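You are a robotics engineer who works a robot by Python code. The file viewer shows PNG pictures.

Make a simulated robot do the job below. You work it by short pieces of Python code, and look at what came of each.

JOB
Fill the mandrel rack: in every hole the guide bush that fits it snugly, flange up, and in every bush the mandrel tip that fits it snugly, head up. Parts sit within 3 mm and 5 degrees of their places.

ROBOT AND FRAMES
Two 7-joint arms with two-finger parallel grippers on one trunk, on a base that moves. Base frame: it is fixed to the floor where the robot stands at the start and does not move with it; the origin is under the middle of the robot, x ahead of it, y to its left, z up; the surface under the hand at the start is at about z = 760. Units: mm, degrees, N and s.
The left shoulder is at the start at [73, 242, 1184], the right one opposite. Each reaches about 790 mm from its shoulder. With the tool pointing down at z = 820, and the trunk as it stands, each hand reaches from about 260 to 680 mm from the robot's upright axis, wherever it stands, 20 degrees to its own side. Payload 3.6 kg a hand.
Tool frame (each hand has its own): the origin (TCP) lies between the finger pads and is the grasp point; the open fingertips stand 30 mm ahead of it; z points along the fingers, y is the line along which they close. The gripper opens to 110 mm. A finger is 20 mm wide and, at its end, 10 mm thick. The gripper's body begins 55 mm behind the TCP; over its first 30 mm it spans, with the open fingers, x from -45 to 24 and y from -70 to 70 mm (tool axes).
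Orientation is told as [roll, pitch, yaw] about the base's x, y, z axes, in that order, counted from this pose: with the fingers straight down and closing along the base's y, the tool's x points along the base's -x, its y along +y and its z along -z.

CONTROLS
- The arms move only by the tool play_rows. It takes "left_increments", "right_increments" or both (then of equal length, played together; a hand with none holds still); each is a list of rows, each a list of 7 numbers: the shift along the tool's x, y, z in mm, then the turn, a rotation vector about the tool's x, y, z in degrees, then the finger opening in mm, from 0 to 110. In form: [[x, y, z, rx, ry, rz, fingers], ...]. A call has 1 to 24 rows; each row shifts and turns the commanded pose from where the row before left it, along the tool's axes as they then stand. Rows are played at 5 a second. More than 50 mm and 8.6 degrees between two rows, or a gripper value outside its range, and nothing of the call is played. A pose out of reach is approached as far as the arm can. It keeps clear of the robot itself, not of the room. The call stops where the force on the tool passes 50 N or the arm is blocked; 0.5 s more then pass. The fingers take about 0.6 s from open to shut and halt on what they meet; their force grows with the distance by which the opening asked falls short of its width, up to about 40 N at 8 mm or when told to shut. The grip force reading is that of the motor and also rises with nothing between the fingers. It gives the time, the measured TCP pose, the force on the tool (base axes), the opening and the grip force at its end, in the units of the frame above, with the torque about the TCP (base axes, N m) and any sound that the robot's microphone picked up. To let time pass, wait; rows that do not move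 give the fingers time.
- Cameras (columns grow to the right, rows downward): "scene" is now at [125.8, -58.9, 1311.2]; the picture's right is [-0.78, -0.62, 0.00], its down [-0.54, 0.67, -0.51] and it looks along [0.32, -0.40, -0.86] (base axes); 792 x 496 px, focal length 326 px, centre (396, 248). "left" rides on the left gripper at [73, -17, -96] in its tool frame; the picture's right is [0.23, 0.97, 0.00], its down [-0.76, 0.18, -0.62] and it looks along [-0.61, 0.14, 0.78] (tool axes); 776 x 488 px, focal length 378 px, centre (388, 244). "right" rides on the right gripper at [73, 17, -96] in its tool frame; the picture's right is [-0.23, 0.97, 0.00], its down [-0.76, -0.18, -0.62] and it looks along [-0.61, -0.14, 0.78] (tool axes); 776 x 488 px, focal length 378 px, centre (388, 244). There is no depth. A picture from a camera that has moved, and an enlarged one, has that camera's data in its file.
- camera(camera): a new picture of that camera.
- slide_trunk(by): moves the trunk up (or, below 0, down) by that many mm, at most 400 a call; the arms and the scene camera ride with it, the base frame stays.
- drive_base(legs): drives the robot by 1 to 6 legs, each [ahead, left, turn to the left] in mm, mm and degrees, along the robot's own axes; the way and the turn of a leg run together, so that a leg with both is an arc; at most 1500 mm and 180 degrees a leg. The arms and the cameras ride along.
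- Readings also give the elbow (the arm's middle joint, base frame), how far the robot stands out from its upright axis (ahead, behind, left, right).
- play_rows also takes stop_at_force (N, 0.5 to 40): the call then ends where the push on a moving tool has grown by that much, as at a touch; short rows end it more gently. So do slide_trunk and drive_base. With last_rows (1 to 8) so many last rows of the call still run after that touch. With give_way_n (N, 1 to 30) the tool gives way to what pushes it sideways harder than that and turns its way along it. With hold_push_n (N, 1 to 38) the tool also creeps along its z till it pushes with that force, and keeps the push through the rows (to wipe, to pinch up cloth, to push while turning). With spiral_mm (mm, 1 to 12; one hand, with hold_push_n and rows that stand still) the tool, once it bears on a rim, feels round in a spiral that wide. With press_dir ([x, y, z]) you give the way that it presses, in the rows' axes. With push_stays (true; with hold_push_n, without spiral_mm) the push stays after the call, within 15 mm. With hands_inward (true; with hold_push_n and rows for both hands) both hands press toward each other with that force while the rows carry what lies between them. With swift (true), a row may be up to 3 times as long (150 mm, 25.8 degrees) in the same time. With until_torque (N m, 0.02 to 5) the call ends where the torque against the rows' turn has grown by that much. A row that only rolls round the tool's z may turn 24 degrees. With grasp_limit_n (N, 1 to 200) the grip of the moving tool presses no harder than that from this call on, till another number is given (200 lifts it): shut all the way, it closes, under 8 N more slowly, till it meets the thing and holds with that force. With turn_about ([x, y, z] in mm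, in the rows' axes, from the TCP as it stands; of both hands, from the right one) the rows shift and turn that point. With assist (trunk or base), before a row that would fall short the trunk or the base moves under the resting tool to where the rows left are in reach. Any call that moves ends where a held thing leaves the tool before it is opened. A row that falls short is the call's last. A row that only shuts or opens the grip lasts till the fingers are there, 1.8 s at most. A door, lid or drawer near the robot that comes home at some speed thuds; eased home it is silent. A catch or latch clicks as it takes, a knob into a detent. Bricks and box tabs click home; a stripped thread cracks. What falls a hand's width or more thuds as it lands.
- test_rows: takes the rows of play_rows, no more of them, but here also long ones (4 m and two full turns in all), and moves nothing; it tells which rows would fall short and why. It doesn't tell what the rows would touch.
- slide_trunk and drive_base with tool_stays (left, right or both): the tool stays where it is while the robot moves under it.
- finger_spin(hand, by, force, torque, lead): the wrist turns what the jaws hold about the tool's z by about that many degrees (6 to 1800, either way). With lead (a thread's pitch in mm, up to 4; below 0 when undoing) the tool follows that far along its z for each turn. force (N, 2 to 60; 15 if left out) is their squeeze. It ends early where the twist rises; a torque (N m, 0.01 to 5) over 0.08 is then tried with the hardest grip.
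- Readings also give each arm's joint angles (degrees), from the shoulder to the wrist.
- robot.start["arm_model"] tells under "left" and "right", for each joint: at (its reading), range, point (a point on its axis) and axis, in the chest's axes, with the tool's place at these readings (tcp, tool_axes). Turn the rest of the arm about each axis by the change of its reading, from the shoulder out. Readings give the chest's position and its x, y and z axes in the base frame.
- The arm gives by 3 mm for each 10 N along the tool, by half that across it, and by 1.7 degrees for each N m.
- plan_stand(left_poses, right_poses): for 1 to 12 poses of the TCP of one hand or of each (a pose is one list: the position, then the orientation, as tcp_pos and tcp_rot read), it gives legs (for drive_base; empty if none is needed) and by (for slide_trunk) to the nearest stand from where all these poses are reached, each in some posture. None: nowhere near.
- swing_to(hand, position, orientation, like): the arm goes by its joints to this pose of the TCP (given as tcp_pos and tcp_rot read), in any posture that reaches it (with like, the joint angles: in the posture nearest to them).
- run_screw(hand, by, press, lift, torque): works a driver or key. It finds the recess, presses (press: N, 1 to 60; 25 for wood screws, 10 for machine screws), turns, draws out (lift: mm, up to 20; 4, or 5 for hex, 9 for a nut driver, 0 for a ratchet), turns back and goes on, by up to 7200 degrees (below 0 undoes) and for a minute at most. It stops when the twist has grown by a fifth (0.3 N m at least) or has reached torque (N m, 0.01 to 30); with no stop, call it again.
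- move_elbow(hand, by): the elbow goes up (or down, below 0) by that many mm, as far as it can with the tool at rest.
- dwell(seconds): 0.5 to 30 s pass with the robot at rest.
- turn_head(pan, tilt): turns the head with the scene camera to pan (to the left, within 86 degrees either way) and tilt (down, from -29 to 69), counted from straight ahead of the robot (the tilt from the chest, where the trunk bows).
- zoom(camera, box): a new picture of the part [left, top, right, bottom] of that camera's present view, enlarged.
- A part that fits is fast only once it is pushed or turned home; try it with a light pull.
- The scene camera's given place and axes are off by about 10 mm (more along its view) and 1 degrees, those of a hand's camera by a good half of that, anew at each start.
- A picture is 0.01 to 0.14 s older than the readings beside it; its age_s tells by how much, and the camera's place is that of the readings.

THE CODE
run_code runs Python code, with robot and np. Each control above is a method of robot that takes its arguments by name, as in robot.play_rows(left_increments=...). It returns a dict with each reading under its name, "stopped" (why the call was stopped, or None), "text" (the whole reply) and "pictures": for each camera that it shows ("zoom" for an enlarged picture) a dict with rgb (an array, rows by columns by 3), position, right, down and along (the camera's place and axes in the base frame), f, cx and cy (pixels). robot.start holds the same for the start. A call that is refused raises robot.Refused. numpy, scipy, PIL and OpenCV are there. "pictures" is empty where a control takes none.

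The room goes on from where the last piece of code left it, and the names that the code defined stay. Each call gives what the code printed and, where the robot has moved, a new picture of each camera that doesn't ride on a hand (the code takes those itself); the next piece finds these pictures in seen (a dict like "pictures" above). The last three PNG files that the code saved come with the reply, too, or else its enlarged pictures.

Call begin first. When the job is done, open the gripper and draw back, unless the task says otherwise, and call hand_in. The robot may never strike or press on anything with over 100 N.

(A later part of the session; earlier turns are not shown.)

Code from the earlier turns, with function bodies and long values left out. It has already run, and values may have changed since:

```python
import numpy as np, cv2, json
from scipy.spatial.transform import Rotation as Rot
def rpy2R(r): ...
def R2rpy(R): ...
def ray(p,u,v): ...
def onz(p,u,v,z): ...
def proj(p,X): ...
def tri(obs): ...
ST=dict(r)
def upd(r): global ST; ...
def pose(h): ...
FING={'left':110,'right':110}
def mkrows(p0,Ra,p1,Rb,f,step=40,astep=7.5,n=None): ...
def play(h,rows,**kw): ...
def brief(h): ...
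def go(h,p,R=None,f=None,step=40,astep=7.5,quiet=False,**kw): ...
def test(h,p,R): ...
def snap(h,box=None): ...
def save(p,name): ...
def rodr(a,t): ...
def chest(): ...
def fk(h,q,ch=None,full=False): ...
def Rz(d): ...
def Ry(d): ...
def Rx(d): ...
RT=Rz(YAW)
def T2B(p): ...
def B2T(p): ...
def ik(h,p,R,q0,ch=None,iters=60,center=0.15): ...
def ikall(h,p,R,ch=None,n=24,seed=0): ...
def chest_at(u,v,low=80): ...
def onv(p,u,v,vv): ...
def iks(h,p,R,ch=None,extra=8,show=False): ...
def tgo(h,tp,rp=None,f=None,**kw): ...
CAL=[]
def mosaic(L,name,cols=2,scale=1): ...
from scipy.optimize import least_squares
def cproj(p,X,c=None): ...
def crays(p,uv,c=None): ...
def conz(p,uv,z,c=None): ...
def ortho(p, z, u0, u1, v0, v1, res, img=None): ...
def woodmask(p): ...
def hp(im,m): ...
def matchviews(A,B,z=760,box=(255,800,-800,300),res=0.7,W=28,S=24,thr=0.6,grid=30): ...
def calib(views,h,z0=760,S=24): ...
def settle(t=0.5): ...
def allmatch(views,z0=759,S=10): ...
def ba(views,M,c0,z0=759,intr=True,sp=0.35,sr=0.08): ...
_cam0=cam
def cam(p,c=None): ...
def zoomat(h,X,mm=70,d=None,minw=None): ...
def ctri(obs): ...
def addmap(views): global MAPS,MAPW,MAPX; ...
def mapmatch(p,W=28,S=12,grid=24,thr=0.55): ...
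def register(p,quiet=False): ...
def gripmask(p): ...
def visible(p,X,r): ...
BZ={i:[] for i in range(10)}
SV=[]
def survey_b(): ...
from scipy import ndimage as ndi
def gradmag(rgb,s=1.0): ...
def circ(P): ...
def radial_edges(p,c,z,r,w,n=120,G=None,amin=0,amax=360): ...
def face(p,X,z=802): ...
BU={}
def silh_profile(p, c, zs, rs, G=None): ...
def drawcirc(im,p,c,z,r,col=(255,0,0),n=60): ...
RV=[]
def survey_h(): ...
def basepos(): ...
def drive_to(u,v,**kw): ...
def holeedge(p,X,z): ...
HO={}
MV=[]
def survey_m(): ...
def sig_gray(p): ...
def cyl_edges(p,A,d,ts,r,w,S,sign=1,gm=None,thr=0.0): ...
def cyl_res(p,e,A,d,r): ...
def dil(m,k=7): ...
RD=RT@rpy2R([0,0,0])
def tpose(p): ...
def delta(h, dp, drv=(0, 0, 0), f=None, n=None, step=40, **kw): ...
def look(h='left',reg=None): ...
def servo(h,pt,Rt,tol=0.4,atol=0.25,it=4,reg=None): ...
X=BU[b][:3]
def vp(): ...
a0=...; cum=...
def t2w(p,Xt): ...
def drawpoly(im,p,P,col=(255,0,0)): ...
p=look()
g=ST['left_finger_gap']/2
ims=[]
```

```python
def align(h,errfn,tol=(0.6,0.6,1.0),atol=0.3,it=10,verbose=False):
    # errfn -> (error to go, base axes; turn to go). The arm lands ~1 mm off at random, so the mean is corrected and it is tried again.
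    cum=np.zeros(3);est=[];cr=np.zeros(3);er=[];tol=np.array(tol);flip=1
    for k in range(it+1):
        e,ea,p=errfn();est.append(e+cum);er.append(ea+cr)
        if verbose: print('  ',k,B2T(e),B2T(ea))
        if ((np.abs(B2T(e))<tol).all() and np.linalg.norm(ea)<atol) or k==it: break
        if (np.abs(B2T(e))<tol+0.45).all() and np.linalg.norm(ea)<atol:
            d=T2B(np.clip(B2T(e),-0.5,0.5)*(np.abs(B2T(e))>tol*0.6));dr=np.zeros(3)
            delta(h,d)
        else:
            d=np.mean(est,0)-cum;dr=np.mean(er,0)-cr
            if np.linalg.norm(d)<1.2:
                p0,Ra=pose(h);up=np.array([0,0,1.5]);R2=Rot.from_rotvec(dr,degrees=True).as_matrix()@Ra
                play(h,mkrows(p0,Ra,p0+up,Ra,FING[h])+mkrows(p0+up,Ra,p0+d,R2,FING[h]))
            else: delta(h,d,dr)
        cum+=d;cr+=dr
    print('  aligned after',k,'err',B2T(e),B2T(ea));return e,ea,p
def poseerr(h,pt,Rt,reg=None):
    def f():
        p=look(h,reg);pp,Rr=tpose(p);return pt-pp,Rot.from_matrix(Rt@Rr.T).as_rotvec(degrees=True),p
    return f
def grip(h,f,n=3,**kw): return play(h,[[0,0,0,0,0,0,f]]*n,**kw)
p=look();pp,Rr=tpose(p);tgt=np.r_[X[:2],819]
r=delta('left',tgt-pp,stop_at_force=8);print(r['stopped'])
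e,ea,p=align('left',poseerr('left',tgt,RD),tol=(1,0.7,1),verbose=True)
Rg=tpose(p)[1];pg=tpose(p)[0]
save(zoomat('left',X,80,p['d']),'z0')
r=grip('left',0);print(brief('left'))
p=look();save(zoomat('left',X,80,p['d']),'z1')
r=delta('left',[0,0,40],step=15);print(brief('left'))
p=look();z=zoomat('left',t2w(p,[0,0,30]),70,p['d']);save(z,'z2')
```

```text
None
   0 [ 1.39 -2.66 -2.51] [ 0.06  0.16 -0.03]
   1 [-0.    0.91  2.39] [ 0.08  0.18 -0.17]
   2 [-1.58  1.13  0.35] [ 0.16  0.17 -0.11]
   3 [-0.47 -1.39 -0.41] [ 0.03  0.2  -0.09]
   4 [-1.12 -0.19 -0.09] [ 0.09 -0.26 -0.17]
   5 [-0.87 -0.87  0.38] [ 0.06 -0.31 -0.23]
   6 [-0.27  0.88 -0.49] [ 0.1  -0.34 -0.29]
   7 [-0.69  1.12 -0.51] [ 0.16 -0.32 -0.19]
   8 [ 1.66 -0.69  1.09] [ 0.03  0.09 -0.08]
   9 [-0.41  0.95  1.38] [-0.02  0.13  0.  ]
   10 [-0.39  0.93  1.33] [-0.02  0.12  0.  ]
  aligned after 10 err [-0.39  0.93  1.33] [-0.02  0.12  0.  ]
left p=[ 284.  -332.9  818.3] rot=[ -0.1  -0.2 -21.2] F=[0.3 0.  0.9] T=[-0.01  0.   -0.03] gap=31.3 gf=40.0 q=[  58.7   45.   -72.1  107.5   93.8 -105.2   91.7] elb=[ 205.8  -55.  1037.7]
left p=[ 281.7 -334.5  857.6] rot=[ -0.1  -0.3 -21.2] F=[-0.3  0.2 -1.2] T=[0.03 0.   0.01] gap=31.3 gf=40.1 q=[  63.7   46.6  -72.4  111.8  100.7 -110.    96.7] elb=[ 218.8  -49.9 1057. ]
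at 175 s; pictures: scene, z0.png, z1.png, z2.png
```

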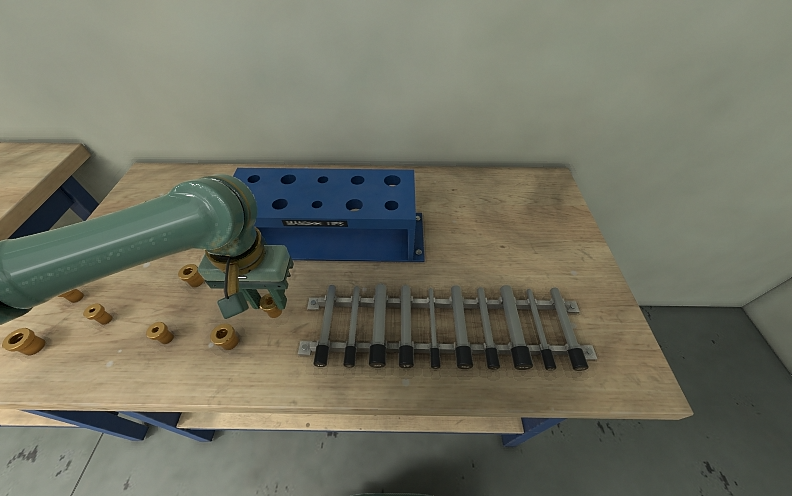

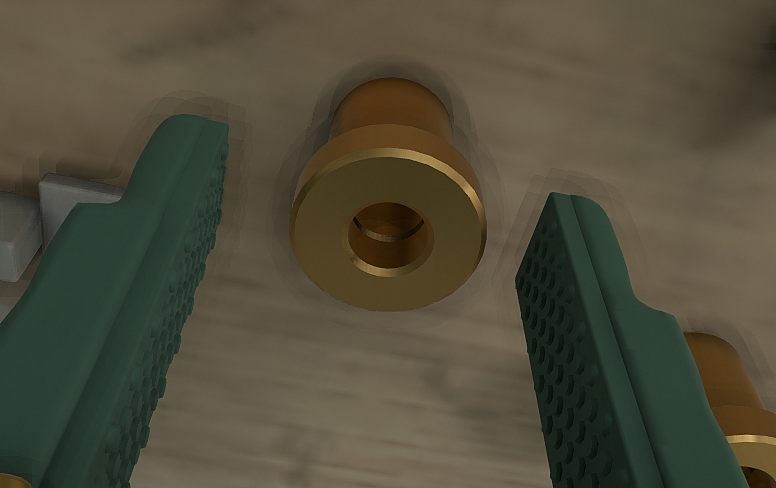

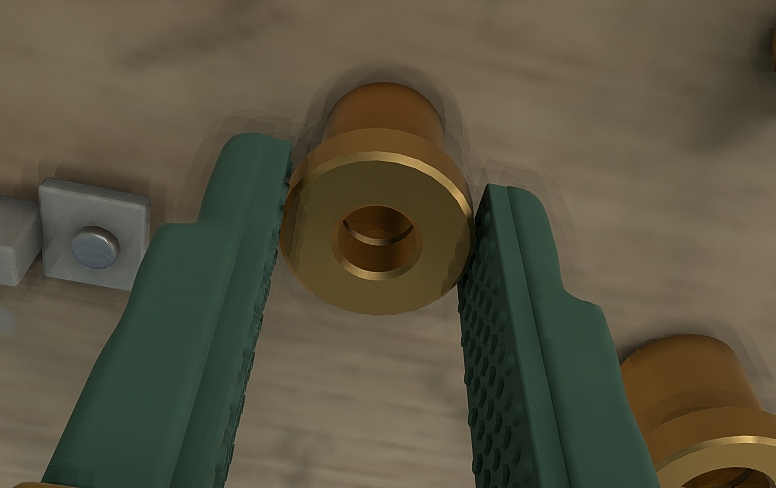

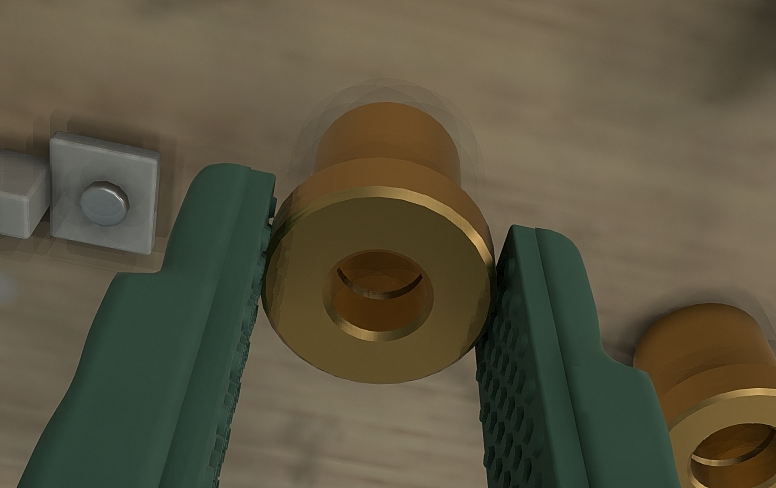

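```python
def basis(n):
    n=n/np.linalg.norm(n);a=np.cross(n,[0,1,0.01]);a/=np.linalg.norm(a);return a,np.cross(n,a),n
def ring_edges(p,c,n,r,w,S,sign,ang=None,N=90,gm=None,thr=0):
    a_,b_,n=basis(n);a=np.linspace(0,2*np.pi,N,endpoint=False);D=np.outer(np.cos(a),a_)+np.outer(np.sin(a),b_)
    if ang is not None:
        o=cam(p)[0]-c;o-=n*(o@n);o/=np.linalg.norm(o);cs=D@o;D=D[(cs>ang[0])&(cs<=ang[1])]
    rs=np.linspace(r-w,r+w,61);uv=cproj(p,c+D[:,None,:]*rs[None,:,None]);H,W=S.shape
    ok=(uv.min((1,2))>1)&(uv[...,0].max(1)<W-2)&(uv[...,1].max(1)<H-2)
    v=ndi.map_coordinates(S,[uv[...,1],uv[...,0]],order=3,mode='nearest',prefilter=False)
    if gm is not None: ok&=ndi.map_coordinates(gm,[uv[...,1],uv[...,0]],order=0,mode='nearest').sum(1)==0
    g=v if sign==0 else sign*np.gradient(ndi.gaussian_filter1d(v,1.5,axis=1),axis=1)
    k=g.argmax(1);ok&=(k>1)&(k<59)&(g.max(1)>thr)
    return uv[np.arange(len(D)),k][ok]
def ring_res(p,uv,c,n,r):
    o,D=crays(p,uv);P=o+D*(((c-o)@n)/(D@n))[:,None];return np.linalg.norm(P-c,axis=1)-r
def fitbush(p,b,c0,n0=(0,0,1),name=None,body=True):
    ro,ri=BU[b][3:5];rb=ro-3+0.02;S=sig_gray(p);G=gradmag(p['rgb']);gm=dil(gripmask(p),5)
    c=np.array(c0,float);n=np.array(n0,float)
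    # coarse search of the centre by the two face circles
    a=np.linspace(0,2*np.pi,60,endpoint=False);e1,e2,_=basis(n);D=np.outer(np.cos(a),e1)+np.outer(np.sin(a),e2);P=np.vstack([D*ro,D*ri]);Gc=ndi.gaussian_filter(np.minimum(G,0.04),1.0)
    o=cam(p)[0];w=(c-o)/np.linalg.norm(c-o);best=(-1,None);g=np.arange(-4,4.01,0.15)
    off=(g[:,None,None]*e1+g[None,:,None]*e2).reshape(-1,3)
    for dz in(-3,-1.5,0,1.5,3):
        uv=cproj(p,(c+dz*w+off)[:,None]+P);sc=ndi.map_coordinates(Gc,[uv[...,1],uv[...,0]],order=1).mean(1)
        if sc.max()>best[0]: best=(sc.max(),c+dz*w+off[sc.argmax()])
    c=best[1];x=np.r_[c,n[:2]/n[2]];x0=x.copy()
    un=lambda x:(x[:3],np.r_[x[3:5],1]/np.linalg.norm(np.r_[x[3:5],1]))
    for w1,w2 in((0.45,1.5),(0.35,0.8),(0.3,0.6)):
        c,n=un(x);eo=ring_edges(p,c,n,ro,w1,G,0,gm=gm,thr=0.01);ei=ring_edges(p,c,n,ri,w1,G,0,thr=0.01)
        if body:
            eb=ring_edges(p,c-38*n,n,rb,w2,S,-1,ang=(0.35,1.1),gm=gm);es=cyl_edges(p,c,-n,np.arange(29,37,0.5),rb,w2,S,sign=-1,gm=gm)
        def res(x):
            c,n=un(x);r=[ring_res(p,eo,c,n,ro),ring_res(p,ei,c,n,ri),(x[3:5]-x0[3:5])*(0.5 if body else 3)]
            if body: r+=[ring_res(p,eb,c-38*n,n,rb+x[5]),cyl_res(p,es,c,-n,rb)]
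            r.append([x[5]*0.3] if len(x)>5 else [])
            return np.concatenate(r)
        s=least_squares(res,np.r_[x[:5],0],loss='cauchy',f_scale=0.05,x_scale=[1,1,1,.03,.03,1]);x=s.x
    c,n=un(x)
    if name:
        im=p['rgb'].copy()
        for e in [eo,ei]+([eb,es] if body else []):
            for q in e: cv2.circle(im,(int(round(q[0])),int(round(q[1]))),1,(255,0,0),-1)
        save(im,name)
    return c,n,np.median(np.abs(s.fun)),x[5]
# check on standing bushes
for i,k in((1,3),(5,3),(9,0),(6,1)):
    c,n,q,ch_=fitbush(BZ[i][k],i,BU[i][:3]);print(i,c-BU[i][:3],np.degrees(n[:2]),q,ch_)
def inhand(b,p=None,name=None):
    if p is None: p=look()
    z=zoomat('left',t2w(p,[0,0,32]),70,p['d']);pp,Rr=tpose(p)
    c,n,q,ch_=fitbush(z,b,t2w(p,[0,0,20]),-Rr[:,2],name)
    ct,nt=Rr.T@(c-pp),Rr.T@n;print('in hand',ct,'tilt',np.degrees(nt[:2]),'res %.3f'%q,'%.2f'%ch_);return ct,nt
ct,nt=inhand(9,p,'z')
```

```text
1 [ 1.37  1.44 -1.32] [-0.22 -0.18] 0.03160572796688488 -0.4946786240816776
5 [ 0.44 -0.   -0.38] [-0.06  0.01] 0.020594845400071726 -0.5304506598340507
9 [ 0.3  -0.22 -0.51] [-0.65  0.44] 0.03035513124832967 0.046128062976776706
6 [ 0.8  -0.37 -1.14] [-0.81  0.37] 0.04953128424353359 0.04103380200093969
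in hand [-1.42 -0.94 19.32] tilt [ 0.42 -0.93] res 0.027 0.00
at 175 s; pictures: z.png
```

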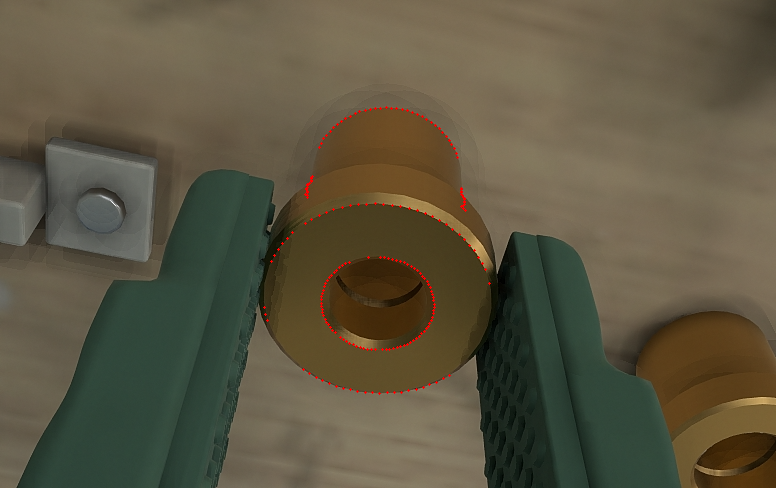

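```python
ZR=891.1
HT=np.array([B2T(HO[i][:3]) for i in range(10)]);RC=HT.mean(0);RC[2]=ZR
ey=HT[[0,5]].mean(0)-HT[[4,9]].mean(0);ey[2]=0;ey/=np.linalg.norm(ey);ex=np.array([ey[1],-ey[0],0])
HC={i:T2B(RC+ex*(36 if i>4 else -36)+ey*70*(2-i%5)) for i in range(10)}
print(np.array([B2T(HC[i])-HT[i] for i in range(10)]).T)
for uv in[(570,111),(479,297)]: q=B2T(conz(RV[0],uv,ZR))-RC;print(q@ex,q@ey)
def line_edges(p,A,B,nrm,w,G,gm,N=60,thr=0.02):
    t=np.linspace(0.03,0.97,N);rs=np.linspace(-w,w,41);X=(A+np.outer(t,B-A))[:,None]+rs[None,:,None]*nrm
    o,Rc=cam(p);uv=cproj(p,X);H,W=G.shape
    ok=(uv.min((1,2))>2)&(uv[...,0].max(1)<W-3)&(uv[...,1].max(1)<H-3)&(((X[:,0]-o)@Rc[:,2])>30)
    v=ndi.map_coordinates(G,[uv[...,1],uv[...,0]],order=3,mode='nearest',prefilter=False)
    ok&=ndi.map_coordinates(gm,[uv[...,1],uv[...,0]],order=0,mode='nearest').sum(1)==0
    k=v.argmax(1);ok&=(k>1)&(k<39)&(v.max(1)>thr);return uv[np.arange(N),k][ok]
def rack_lines(hx,hy):
    c=[T2B(RC+ex*a*hx+ey*b*hy) for a,b in((-1,1),(1,1),(1,-1),(-1,-1))]
    return [(c[0],c[1],T2B(ey)),(c[1],c[2],T2B(ex)),(c[2],c[3],T2B(-ey)),(c[3],c[0],T2B(-ex))]
q=B2T(conz(RV[0],(479,297),ZR))-RC;hx,hy=q@ex,q@ey
for p in RV:
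    G=gradmag(p['rgb'],0.8);gm=dil(gripmask(p));out=[]
    for A,B_,nn in rack_lines(hx,hy):
        e=line_edges(p,A,B_,nn,2.5,G,gm);out.append(np.median((conz(p,e,ZR)-A)@nn) if len(e)>8 else np.nan)
    print(np.array(out)+[hy,hx,hy,hx])
delta('left',[0,0,135]);print(brief('left'))
drive_to(15,-340)
tgo('left',np.r_[B2T(HC[5])[:2],ZR+38+19+25],[0,0,0])
p=look();save(p,'a')
```

```text
[[-0.    0.04 -0.02  0.06  0.03 -0.01  0.07 -0.05 -0.08 -0.04]
 [-0.06 -0.03  0.    0.07  0.02 -0.07 -0.06  0.08 -0.01  0.05]
 [-0.01 -0.04 -0.08 -0.04  0.06 -0.03 -0.11  0.02  0.14  0.13]]
-71.19235666453629 185.0891749913392
70.8342018782477 184.64769768707887
[185.02  72.33    nan  71.71]
[185.02  72.21    nan  71.83]
[185.02  71.83    nan  72.08]
[185.27  72.33 185.52  71.96]
[184.9   71.83 185.02  72.08]
[184.65  71.46 184.65  72.08]
[   nan  71.83 184.9   72.08]
[184.77  71.71 185.02  71.96]
left p=[ 281.9 -334.3  992. ] rot=[ -0.1  -0.2 -21.2] F=[ 0.3  0.6 -0.7] T=[0.   0.02 0.  ] gap=31.3 gf=40.2 q=[  83.9   49.   -72.8  117.4  127.4 -123.8  109.4] elb=[ 242.5  -50.  1135.3]
base [  15.45 -341.33] -21.0 
left p=[ 541.1 -354.4  974.8] rot=[ -0.1  -0.2 -21.1] F=[ 0.4  0.3 -1. ] T=[0.01 0.01 0.01] gap=31.3 gf=40.0 q=[  84.4   23.4  -66.    62.2  112.9 -123.6   77.1] elb=[ 354.5 -135.5 1122.1] err 3.5 mm 0.2 deg
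at 180 s; pictures: scene, a.png
```

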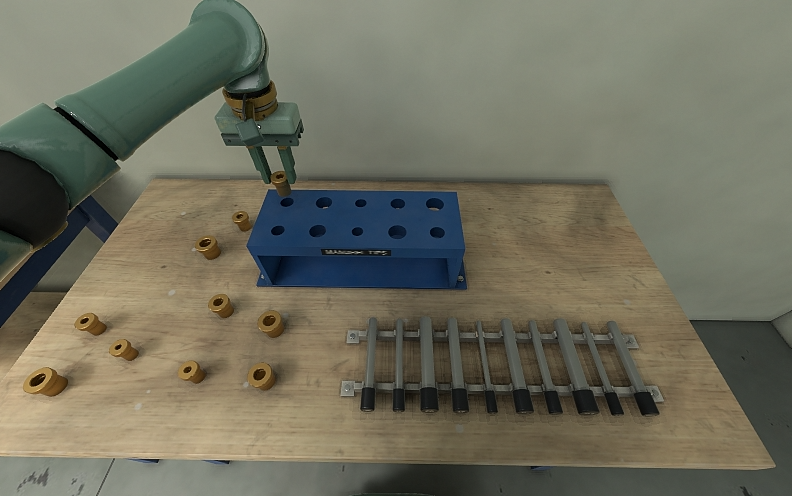

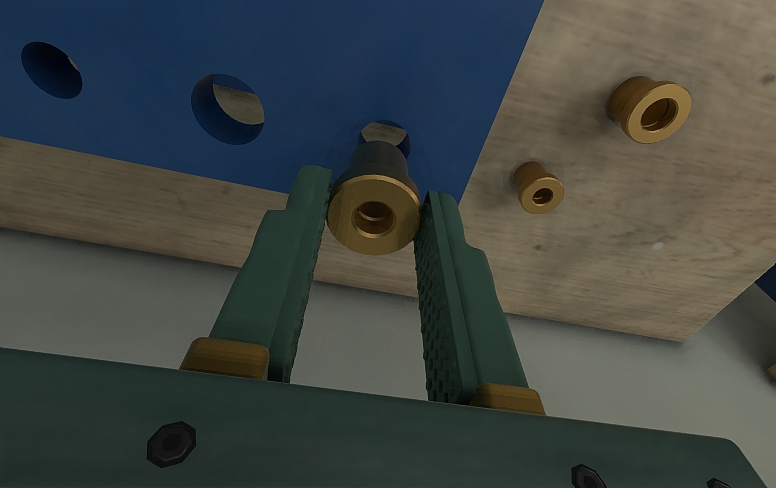

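```python
RL=rack_lines(72,185);FILLED={};TIPPED={};UP=np.array([0,0,1.])
def register_rack(p,quiet=True,skip=()):
    p['d']=np.zeros(6);m=mapmatch(p,grid=32);G=gradmag(p['rgb'],0.8);gm=dil(gripmask(p));H,W=G.shape
    for w,fs in((3,0.6),(1.2,0.3)):
        Ls=[(line_edges(p,A,B_,nn,w,G,gm),A,nn) for A,B_,nn in RL];Rs=[]
        for i in range(10):
            if i in skip or i in TIPPED: continue
            if np.linalg.norm(HC[i]-cam(p)[0])>330: continue
            if i in FILLED: c=HC[i]+[0,0,10];r_=BU[FILLED[i]][3];continue
            else: c=HC[i];r_=HO[i][3]
            e=ring_edges(p,c,UP,r_,w,G,0,N=40,gm=gm,thr=0.02)
            if len(e)>8: Rs.append((e,c,r_))
        def res(d):
            p['d']=d;r=[((cproj(p,m[:,2:])-m[:,:2])/0.3).ravel()]
            r+=[(conz(p,e,ZR)-A)@nn/(fs*0.5) for e,A,nn in Ls if len(e)>3]+[ring_res(p,e,c,UP,r_)/(fs*0.5) for e,c,r_ in Rs]
            e=np.concatenate(r);return np.r_[np.sign(e)*np.sqrt(2*np.log1p(e**2/2))*0.7,d/([0.7]*3+[0.1]*3)]
        s=least_squares(res,p['d']);p['d']=s.x
    p['reg']=(len(m),[len(l[0]) for l in Ls],len(Rs),np.median(np.abs(s.fun)).round(2))
    if not quiet: print('reg',p['reg'],s.x)
    return p
register_rack(p,False)
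z=zoomat('left',t2w(p,[0,0,32]),70,p['d']);pp,Rr=tpose(p)
c,n,q,_=fitbush(z,9,t2w(p,[0,0,20]),-Rr[:,2],'z0',body=False);print(Rr.T@(c-pp),np.degrees(Rr.T@n),q)
ct=np.array([-1.1,-1.0,18.7]);nt=np.array([0,0,-1.])
def busherr(hole,gap,ct,nt):
    def f():
        p=look('left',register_rack);pp,Rr=tpose(p);n=Rr@nt;ea=np.degrees(np.cross(n,UP))
        bot=pp+Rr@(ct-38*nt);e=HC[hole]+[0,0,gap]-bot
        e=e-np.cross(np.radians(ea),bot-pp)*(np.linalg.norm(ea)>0.4)
        return e,ea,p
    return f
e,ea,p=busherr(5,5,ct,nt)();print(B2T(e),ea)
r=delta('left',e,ea,stop_at_force=6);print(r['stopped'])
e,ea,p=align('left',busherr(5,3.5,ct,nt),tol=(0.5,0.5,1.5),atol=0.4,verbose=True)
print(p['reg'],p['d'])
z=zoomat('left',HC[5],50,p['d']);im=z['rgb'].copy();drawcirc(im,z,HC[5],ZR,HO[5][3]);bot=t2w(p,ct-38*nt);drawcirc(im,z,bot,bot[2],BU[9][3]-3,(0,255,0));save(im,'z1')
```

```text
reg (89, [38, 24, 0, 0], 3, np.float64(0.08)) [ 0.15  0.13  0.05  0.01  0.03 -0.02]
[-0.38 -0.65 21.19] [ -0.    -0.84 -57.29] 0.018951233964942915
[  0.01   3.41 -22.08] [ 0.16  0.12 -0.  ]
None
   0 [ 2.08 -1.71  1.67] [ 0.1  -0.44  0.  ]
   1 [-2.01  1.45 -1.46] [0.12 0.25 0.  ]
   2 [0.45 0.28 0.16] [-0.36 -0.16  0.  ]
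  aligned after 2 err [0.45 0.28 0.16] [-0.36 -0.16  0.  ]
(81, [37, 20, 0, 0], 3, np.float64(0.09)) [ 0.31 -0.45  0.64  0.08  0.03  0.13]
at 185 s; pictures: scene, z0.png, z1.png
```

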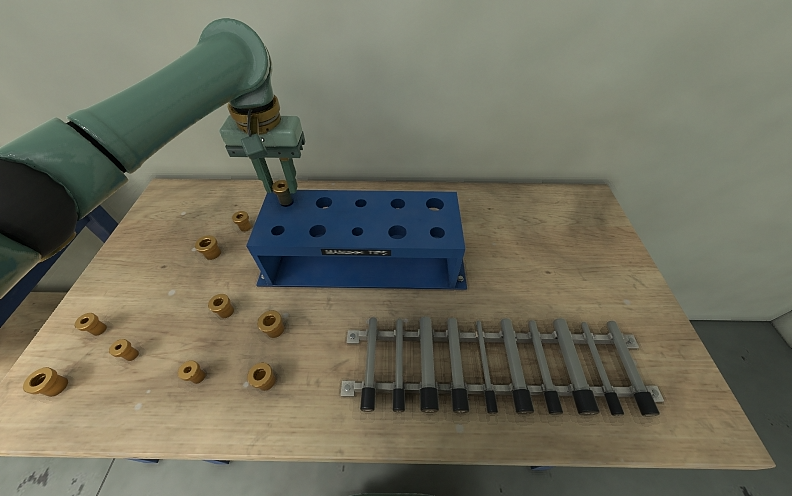

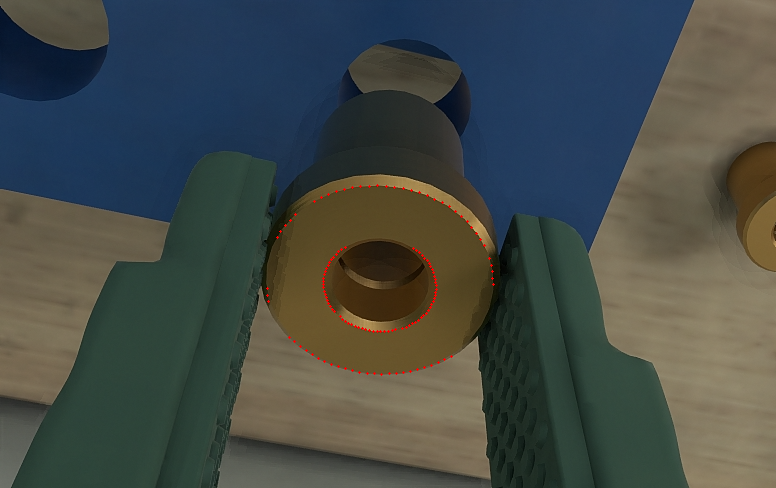

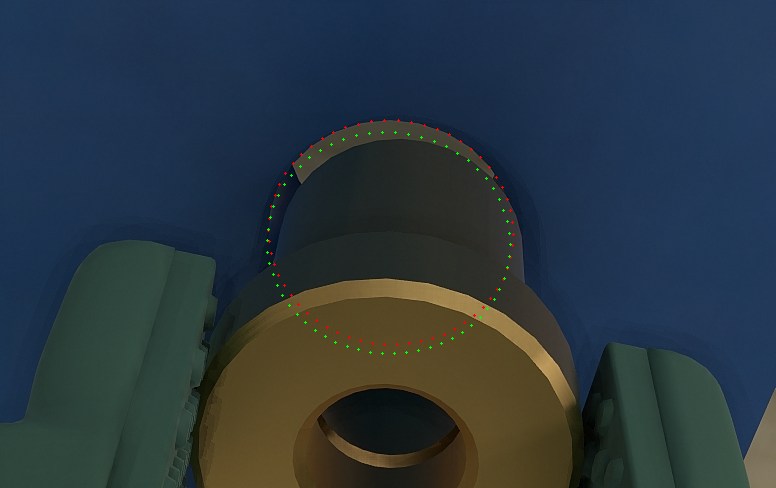

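```python
def fitheld(p,b,ct0,nt0=(0,0,-1.),sz=0.15,name=None):
    z=zoomat('left',t2w(p,np.array(ct0)+[0,0,14]),60,p['d']);z['tp'],z['tR']=p['tp'],p['tR'];pp,Rr=tpose(p)
    ro,ri=BU[b][3:5];rb=ro-3+0.02;G=gradmag(z['rgb']);gm=dil(gripmask(z)*(z['rgb'][...,1]>z['rgb'][...,2]*1.12).astype(np.uint8),5)
    un=lambda x:(pp+Rr@x[:3],Rr@np.r_[x[3:5],-1]/np.linalg.norm(np.r_[x[3:5],1]))
    x=np.r_[ct0,nt0[:2]];c,n=un(x)
    a=np.linspace(0,2*np.pi,60,endpoint=False);D=np.outer(np.cos(a),Rr[:,0])+np.outer(np.sin(a),Rr[:,1]);P=np.vstack([D*ro,D*ri]);Gc=ndi.gaussian_filter(np.minimum(G,0.04),1.0)
    g=np.arange(-4,4.01,0.12);off=np.stack(np.meshgrid(g,g,[0]),-1).reshape(-1,3)
    uv=cproj(z,(c+off@Rr.T)[:,None]+P);sc=ndi.map_coordinates(Gc,[uv[...,1],uv[...,0]],order=1).mean(1);x[:3]+=off[sc.argmax()]
    c,n=un(x);o=cam(z)[0]-c;o-=n*(o@n);o/=np.linalg.norm(o);P=D[D@o>0.3]*rb
    g=np.arange(-3,3.01,0.1);off=np.stack(np.meshgrid(g,g,[0]),-1).reshape(-1,3)
    uv=cproj(z,(c-37.5*n+off@Rr.T)[:,None]+P);sc=ndi.map_coordinates(Gc,[uv[...,1],uv[...,0]],order=1).mean(1);x[3:5]-=off[sc.argmax()][:2]/37.5
    for w in(0.5,0.3):
        c,n=un(x);eo=ring_edges(z,c,n,ro,w,G,0,gm=gm,thr=0.01);ei=ring_edges(z,c,n,ri,w,G,0,thr=0.01);eb=ring_edges(z,c-37.5*n,n,rb,w,G,0,ang=(0.25,1.1),N=160,thr=0.008)
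        def res(x):
            c,n=un(x);return np.r_[ring_res(z,eo,c,n,ro+x[5]),ring_res(z,ei,c,n,ri+x[6]),ring_res(z,eb,c-37.5*n,n,rb),(x[2]-ct0[2])/sz,x[5:7]*0.5]
        s=least_squares(res,np.r_[x[:5],0,0],loss='soft_l1',f_scale=0.05,x_scale=[1,1,1,.03,.03,1,1]);x=s.x
    if name:
        im=z['rgb'].copy()
        for e in (eo,ei,eb):
            for q in e: cv2.circle(im,(int(round(q[0])),int(round(q[1]))),1,(255,0,0),-1)
        save(im,name)
    nt=np.r_[x[3:5],-1];nt/=np.linalg.norm(nt)
    print('  held',x[:3],'tilt',np.degrees(x[3:5]),'dr',x[5:7],'res %.3f'%np.median(np.abs(s.fun)),len(eo),len(ei),len(eb));return x[:3],nt
p=look('left',register_rack)
ct,nt=fitheld(p,9,[0,-1,18.7],name='z0')
e,ea,p=align('left',busherr(5,3,ct,nt),tol=(0.5,0.5,1.5),atol=0.45,verbose=True)
z=zoomat('left',HC[5],50,p['d']);im=z['rgb'].copy();drawcirc(im,z,HC[5],ZR,HO[5][3]);bot=t2w(p,ct-37.5*nt);drawcirc(im,z,bot,bot[2],BU[9][3]-3,(0,255,0));save(im,'z1')
```

```text
held [-1.24 -0.3  18.7 ] tilt [-2.71  1.06] dr [0.14 0.02] res 0.052 16 84 63
   0 [-0.71 -0.39 -0.32] [ 0.71 -2.86  0.  ]
   1 [-1.48 -1.18  0.77] [0.17 0.05 0.  ]
   2 [-1.39  0.9  -2.1 ] [0.12 0.11 0.  ]
   3 [-0.2  -0.34 -2.59] [0.07 0.15 0.  ]
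   4 [-0.83  0.07 -0.34] [0.14 0.04 0.  ]
   5 [ 0.19 -1.94  1.33] [0.08 0.03 0.  ]
   6 [ 0.07 -1.54  1.32] [0.08 0.03 0.  ]
   7 [ 0.35 -0.14 -0.48] [0.15 0.11 0.  ]
  aligned after 7 err [ 0.35 -0.14 -0.48] [0.15 0.11 0.  ]
at 194 s; pictures: scene, z0.png, z1.png
```

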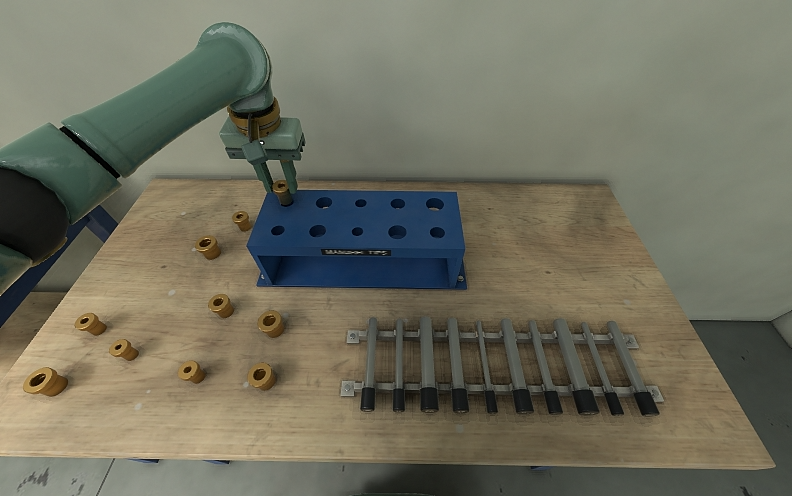

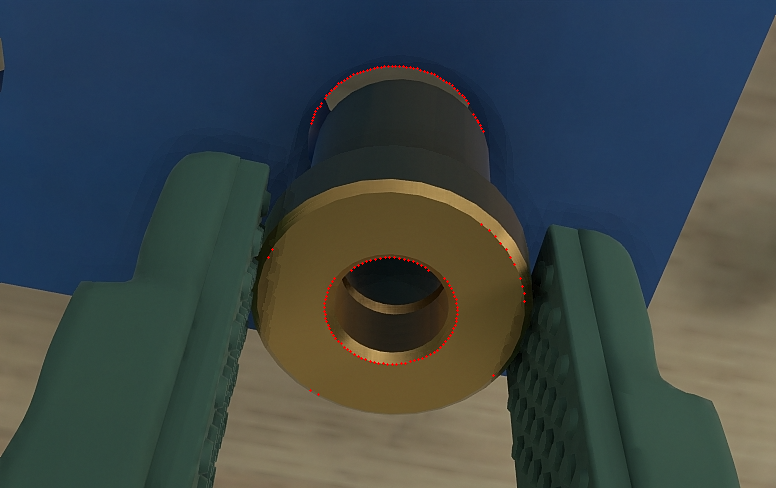

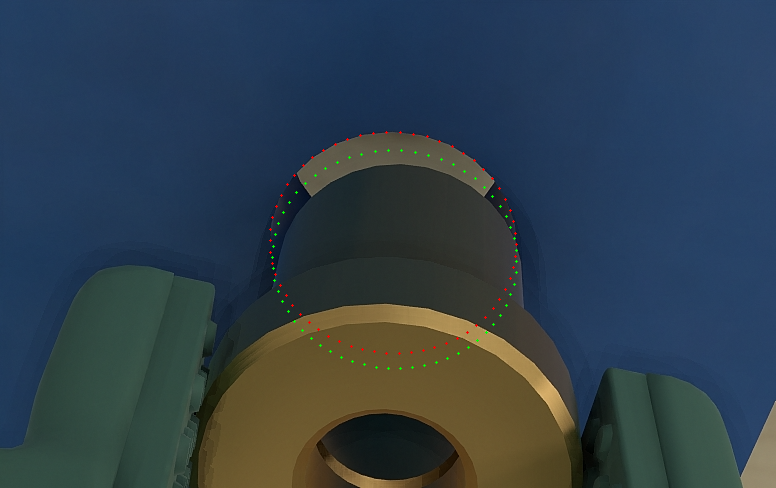

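```python
def fitheld(p,b,ct0,nt0=(0,0,-1.),sz=0.3,name=None):
    z=zoomat('left',t2w(p,np.array(ct0)+[0,0,14]),60,p['d']);pp,Rr=tpose(p)
    ro,ri=BU[b][3:5];rb=ro-3+0.02;G=gradmag(z['rgb']);gm=dil(gripmask(z)*(z['rgb'][...,1]>z['rgb'][...,2]*1.12).astype(np.uint8),5)
    un=lambda x:(pp+Rr@x[:3],Rr@np.r_[x[3:5],-1]/np.linalg.norm(np.r_[x[3:5],1]))
    x=np.r_[ct0,nt0[:2]];c,n=un(x)
    a=np.linspace(0,2*np.pi,60,endpoint=False);D=np.outer(np.cos(a),Rr[:,0])+np.outer(np.sin(a),Rr[:,1]);cs=D@Rr[:,0]
    P=np.vstack([D[cs>0.2]*ro,D*ri,D[cs<-0.4]*(ro+1)-n]);Gc=ndi.gaussian_filter(np.minimum(G,0.04),1.0)
    g=np.arange(-4,4.01,0.12);off=np.stack(np.meshgrid(g,g,[0]),-1).reshape(-1,3)
    uv=cproj(z,(c+off@Rr.T)[:,None]+P);sc=ndi.map_coordinates(Gc,[uv[...,1],uv[...,0]],order=1).mean(1);x[:3]+=off[sc.argmax()]
    c,n=un(x);P=D[cs>0.3]*rb
    g=np.arange(-2.5,2.51,0.1);off=np.stack(np.meshgrid(g,g,[0]),-1).reshape(-1,3)
    uv=cproj(z,(c-37.5*n+off@Rr.T)[:,None]+P);sc=ndi.map_coordinates(Gc,[uv[...,1],uv[...,0]],order=1).mean(1);x[3:5]-=off[sc.argmax()][:2]/37.5
    for w in(0.5,0.3):
        c,n=un(x);eo=ring_edges(z,c,n,ro,w,G,0,ang=(0.1,1.1),gm=gm,thr=0.01);ef=ring_edges(z,c-n,n,ro+1,w,G,0,ang=(-1.1,-0.4),gm=gm,thr=0.01)
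        ei=ring_edges(z,c,n,ri,w,G,0,thr=0.01);eb=ring_edges(z,c-37.5*n,n,rb,w,G,0,ang=(0.25,1.1),N=160,thr=0.008)
        def res(x):
            c,n=un(x);return np.r_[ring_res(z,eo,c,n,ro),ring_res(z,ef,c-n,n,ro+1),ring_res(z,ei,c,n,ri),ring_res(z,eb,c-37.5*n,n,rb),(x[2]-ct0[2])/sz*0.1]
        s=least_squares(res,x,loss='soft_l1',f_scale=0.05,x_scale=[1,1,1,.03,.03]);x=s.x
    im=z['rgb'].copy()
    for e in (eo,ef,ei,eb):
        for q in e: cv2.circle(im,(int(round(q[0])),int(round(q[1]))),1,(255,0,0),-1)
    global LASTFIT;LASTFIT=im
    if name: save(im,name)
    nt=np.r_[x[3:5],-1];nt/=np.linalg.norm(nt)
    print('  held',x[:3],'tilt',np.degrees(x[3:5]),'res %.3f'%np.median(np.abs(s.fun)),len(eo),len(ef),len(ei),len(eb));return x[:3],nt
delta('left',[0,0,15])
tgo('left',np.r_[B2T(HC[5])[:2]+[-20,-35],ZR+38+19+20],[0,0,0])
p=look('left',register_rack)
ct,nt=fitheld(p,9,[0,-1,18.7],name='z0')
```

```text
left p=[ 511.2 -377.6  968.8] rot=[  0.2   0.3 -21. ] F=[ 0.6  0.9 -1.4] T=[-0.02  0.03  0.01] gap=31.3 gf=39.9 q=[  84.1   23.   -68.6   68.9  114.8 -123.7   84.7] elb=[ 353.1 -135.2 1120.1] err 1.0 mm 0.4 deg 
  held [-1.12 -0.2  20.29] tilt [ 0.31 -0.84] res 0.025 38 31 72 68
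at 196 s; pictures: scene, z0.png
```

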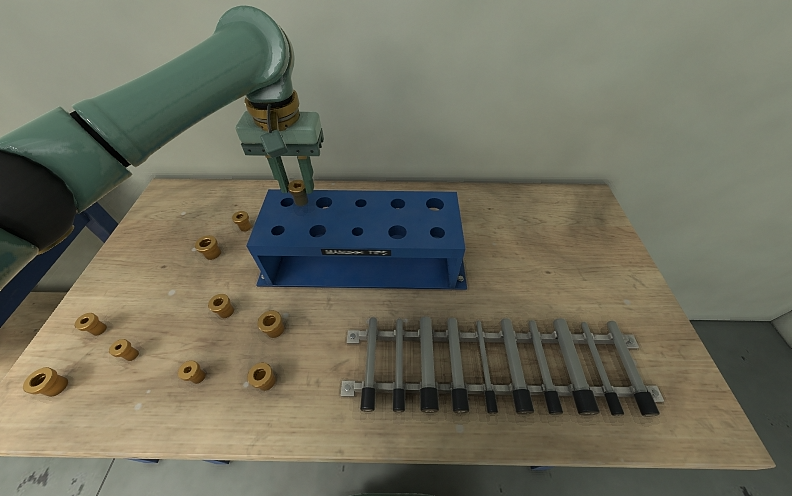

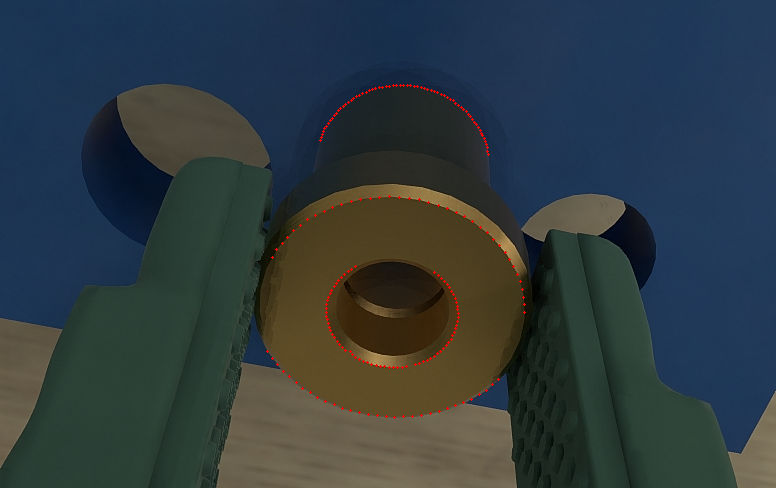

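```python
e,ea,p=busherr(5,10,ct,nt)();delta('left',e,ea)
e,ea,p=align('left',busherr(5,3,ct,nt),tol=(0.5,0.5,1.5),atol=0.45)
z=zoomat('left',HC[5],50,p['d']);im=z['rgb'].copy();drawcirc(im,z,HC[5],ZR,HO[5][3]);bot=t2w(p,ct-37.5*nt);drawcirc(im,z,bot,bot[2],BU[9][3]-3,(0,255,0));save(im,'z0')
t0=ST['clock']
r=grip('left',0,n=3,hold_push_n=10,spiral_mm=3);print(r['text'])
p=look('left',register_rack);print(B2T(t2w(p,ct)-HC[5]),R2rpy(RT.T@tpose(p)[1]));save(zoomat('left',HC[5],70,p['d']),'z1')
```

```text
aligned after 8 err [-0.06  0.22  0.44] [ 0.2  -0.01  0.  ]
clock: 210.6
left_tcp_pos: [544.4, -350.4, 921.3]
left_tcp_rot: [-0.4, 0.1, -21.1]
left_ft_force: [-1.4, 2.1, 1.6]
left_mean force: [0.25, 1.16, 1.76]
left_wrist_torque: [0.02, 0.05, -0.03]
left_finger_gap: 31.3
left_grip_force: 40.1
left_joint angles: [79.3, 22.5, -65.8, 59.2, 105.4, -115.9, 70.5]
left_elbow: [350.4, -137.0, 1100.6]
right_tcp_pos: [80.2, -861.5, 1177.9]
right_tcp_rot: [0.2, 0.0, -21.1]
right_ft_force: [-0.4, -0.3, 0.3]
right_mean force: [0.05, -0.01, -0.02]
right_wrist_torque: [0.02, 0.02, 0.03]
right_finger_gap: 110.0
right_grip_force: 0.1
right_joint angles: [13.8, 135.6, -5.8, 108.7, 162.3, -93.5, 37.4]
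right_elbow: [-194.2, -784.6, 1409.0]
left joints allow a turn about the tool's z of: [240.0, -100.0]
the left tool went since the first touch: [0.1, -0.2, -25.5]
trunk travel left (down, up): [-301.0, 462.0]
robot x, y, heading: [-108.2, -324.4, -21.0]
stands out: [672.0, 285.0, 413.0, 533.0]
chest position: [-56.1, -342.9, 1187.4]
chest axes: [[0.9245, -0.3519, -0.1464], [0.3558, 0.9346, 0.0001], [0.1368, -0.0522, 0.9892]]
head pan, tilt: [0.1, 50.1]
stopped in row 3 (left hand): it sank and bears again, or is held from two sides; the commanded pose is now the measured one
[ 1.98  1.39 10.12] [-0.5   0.   -0.02]
at 211 s; pictures: scene, z0.png, z1.png
```

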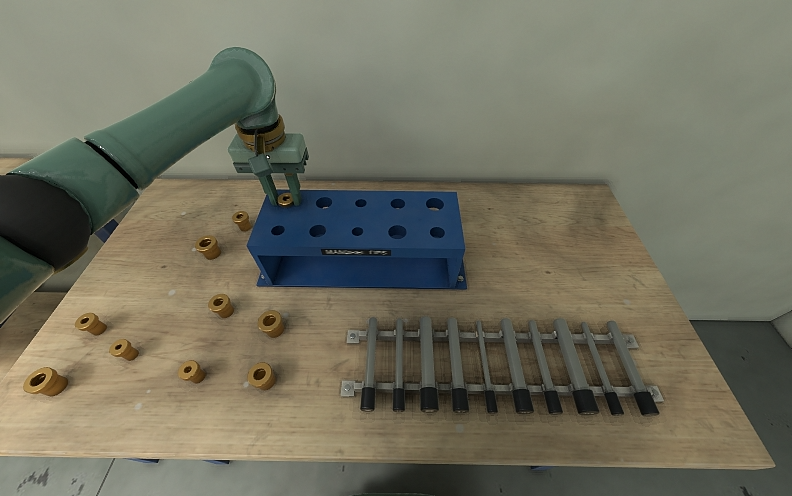

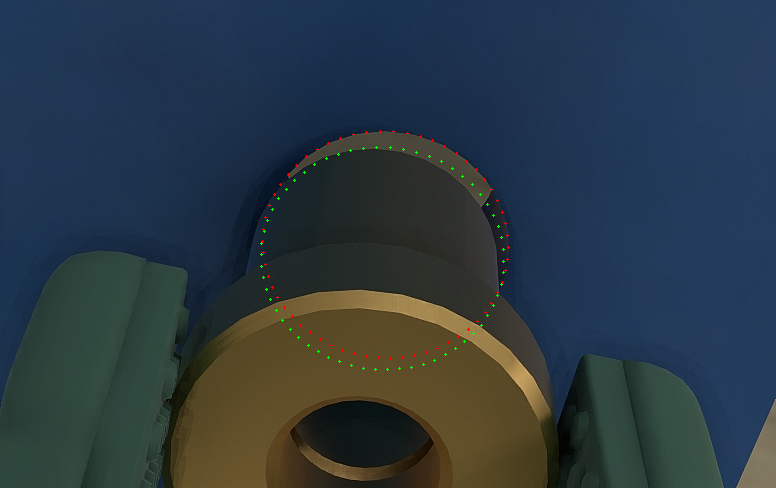

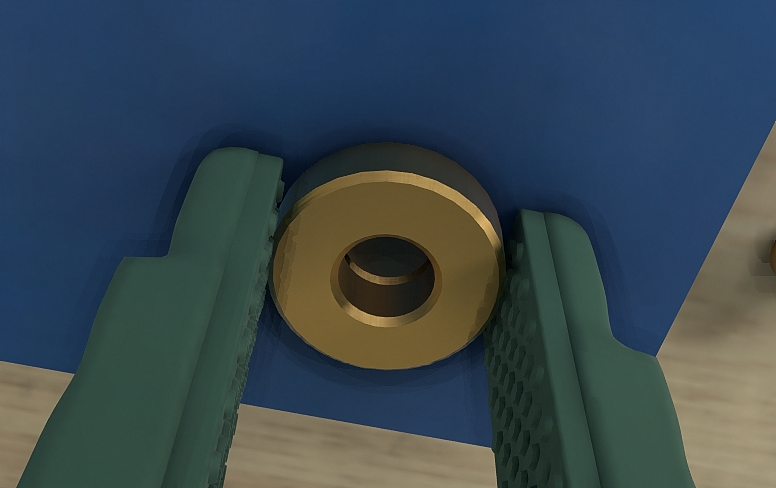

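```python
grip('left',44,n=3);delta('left',[0,0,30],step=15)
D_=[];A_=[]
for q in CAL+SV+RV+MV:
    o,Rc=_cam0(q,np.zeros(6));D_.append(q['tR'].T@(o-q['tp']));A_.append(q['tR'].T@Rc)
D_=np.array(D_);print(D_.mean(0),D_.std(0));Am=Rot.from_matrix(A_).mean();print((Am.inv()*Rot.from_matrix(A_)).as_rotvec(degrees=True).std(0),Am.as_matrix())
# true (registered) camera against the TCP reading
E_=[]
for q in CAL+SV+RV+MV:
    o,Rc=cam(q);E_.append(np.r_[q['tR'].T@(o-q['tp'])])
print(np.mean(E_,0),np.std(E_,0))
p=look('left',register_rack);z=zoomat('left',HC[5],70,p['d']);save(z,'z1')
f=face(z,HC[5],ZR+10);print(f[2][1][:2]-HC[5][:2],2*f[2][1][2],2*f[2][2][2],2*BU[9][3:])
```

```text
[ 72.61 -17.84 -96.25] [0.99 0.72 0.65]
[0.11 0.09 0.06] [[ 0.23 -0.76 -0.61]
 [ 0.97  0.18  0.14]
 [-0.   -0.62  0.78]]
[ 70.04 -13.04 -84.75] [0.62 0.64 0.54]
[-0.01 -0.32] 29.39614663272905 15.985847983436514 [30.42 15.14]
at 213 s; pictures: scene, z1.png
```

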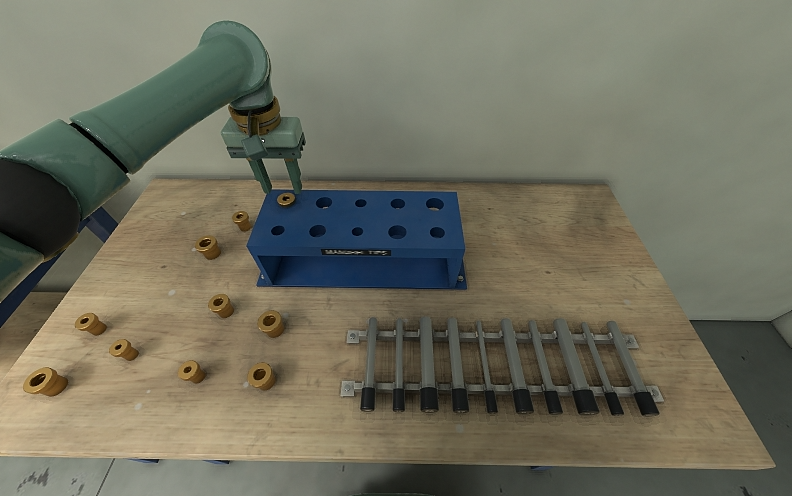

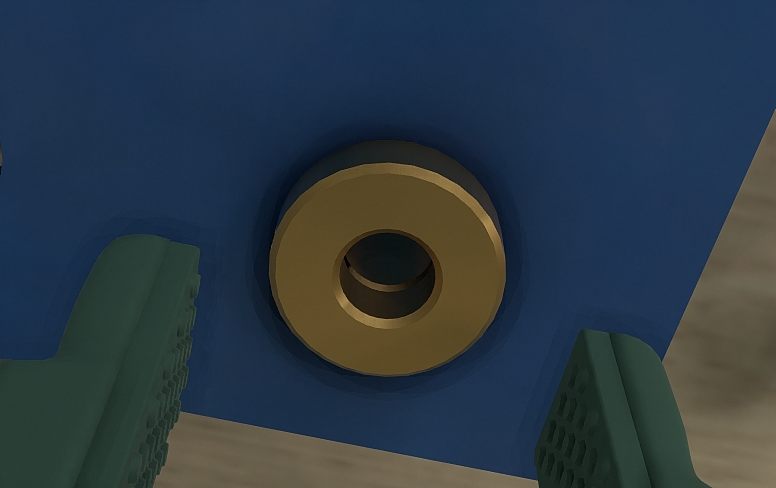

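```python
FILLED[5]=9
MNT={'left':(np.mean(E_,0),Rot.from_matrix([q['tR'].T@cam(q)[1] for q in CAL+SV+RV+MV]).mean().as_matrix())}
def tpose(p):
    o,Rc=cam(p);m,A=MNT[p['hand']];Rr=Rc@A.T;return o-Rr@m,Rr
def vp():
    p=look('left',register_rack);pp,Rr=tpose(p);return B2T(pp),R2rpy(RT.T@Rr)
a0=vp();cum=np.zeros(3)
for dp in [(0,0,2),(0,0,2),(0,0,-2),(1,0,0),(1,0,0),(-1,0,0),(-.4,0,0),(0,1,0),(0,.4,0),(0,-1,0),(0,0,20),(0,0,-20),(-20,0,0)]:
    delta('left',T2B(dp));a1=vp();cum+=a1[0]-a0[0]-dp;print(dp,'true',a1[0]-a0[0],'cum err',cum,'rot',a1[1]-a0[1]);a0=a1
```

```text
(0, 0, 2) true [-0.52 -0.02  2.48] cum err [-0.52 -0.02  0.48] rot [ 0.02 -0.    0.01]
(0, 0, 2) true [0.47 0.94 2.47] cum err [-0.05  0.92  0.95] rot [-0.   -0.01 -0.  ]
(0, 0, -2) true [-0.11 -0.31 -2.34] cum err [-0.15  0.61  0.61] rot [-0.01  0.01 -0.01]
(1, 0, 0) true [ 0.48 -0.08  0.51] cum err [-0.67  0.54  1.11] rot [ 0.   -0.01 -0.  ]
(1, 0, 0) true [ 1.5  -0.21  0.46] cum err [-0.17  0.33  1.58] rot [-0.  0. -0.]
(-1, 0, 0) true [-0.56  1.06 -0.62] cum err [0.27 1.39 0.96] rot [0.   0.01 0.02]
(-0.4, 0, 0) true [-0.5  -0.1   0.48] cum err [0.17 1.29 1.44] rot [ 0.01  0.01 -0.01]
(0, 1, 0) true [-0.55  1.02 -0.62] cum err [-0.38  1.3   0.83] rot [-0.01 -0.    0.01]
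(0, 0.4, 0) true [ 0.03 -0.16  0.05] cum err [-0.35  0.75  0.88] rot [-0.    0.   -0.01]
(0, -1, 0) true [-0.07 -1.33 -0.19] cum err [-0.42  0.42  0.69] rot [ 0.   -0.01  0.  ]
(0, 0, 20) true [ 0.68  1.04 20.88] cum err [0.26 1.46 1.57] rot [-0.01 -0.    0.  ]
(0, 0, -20) true [  0.89  -0.48 -20.62] cum err [1.15 0.98 0.95] rot [ 0.    0.01 -0.  ]
(-20, 0, 0) true [-19.32   0.52   0.99] cum err [1.83 1.51 1.93] rot [0.   0.   0.01]
at 227 s; pictures: scene
```

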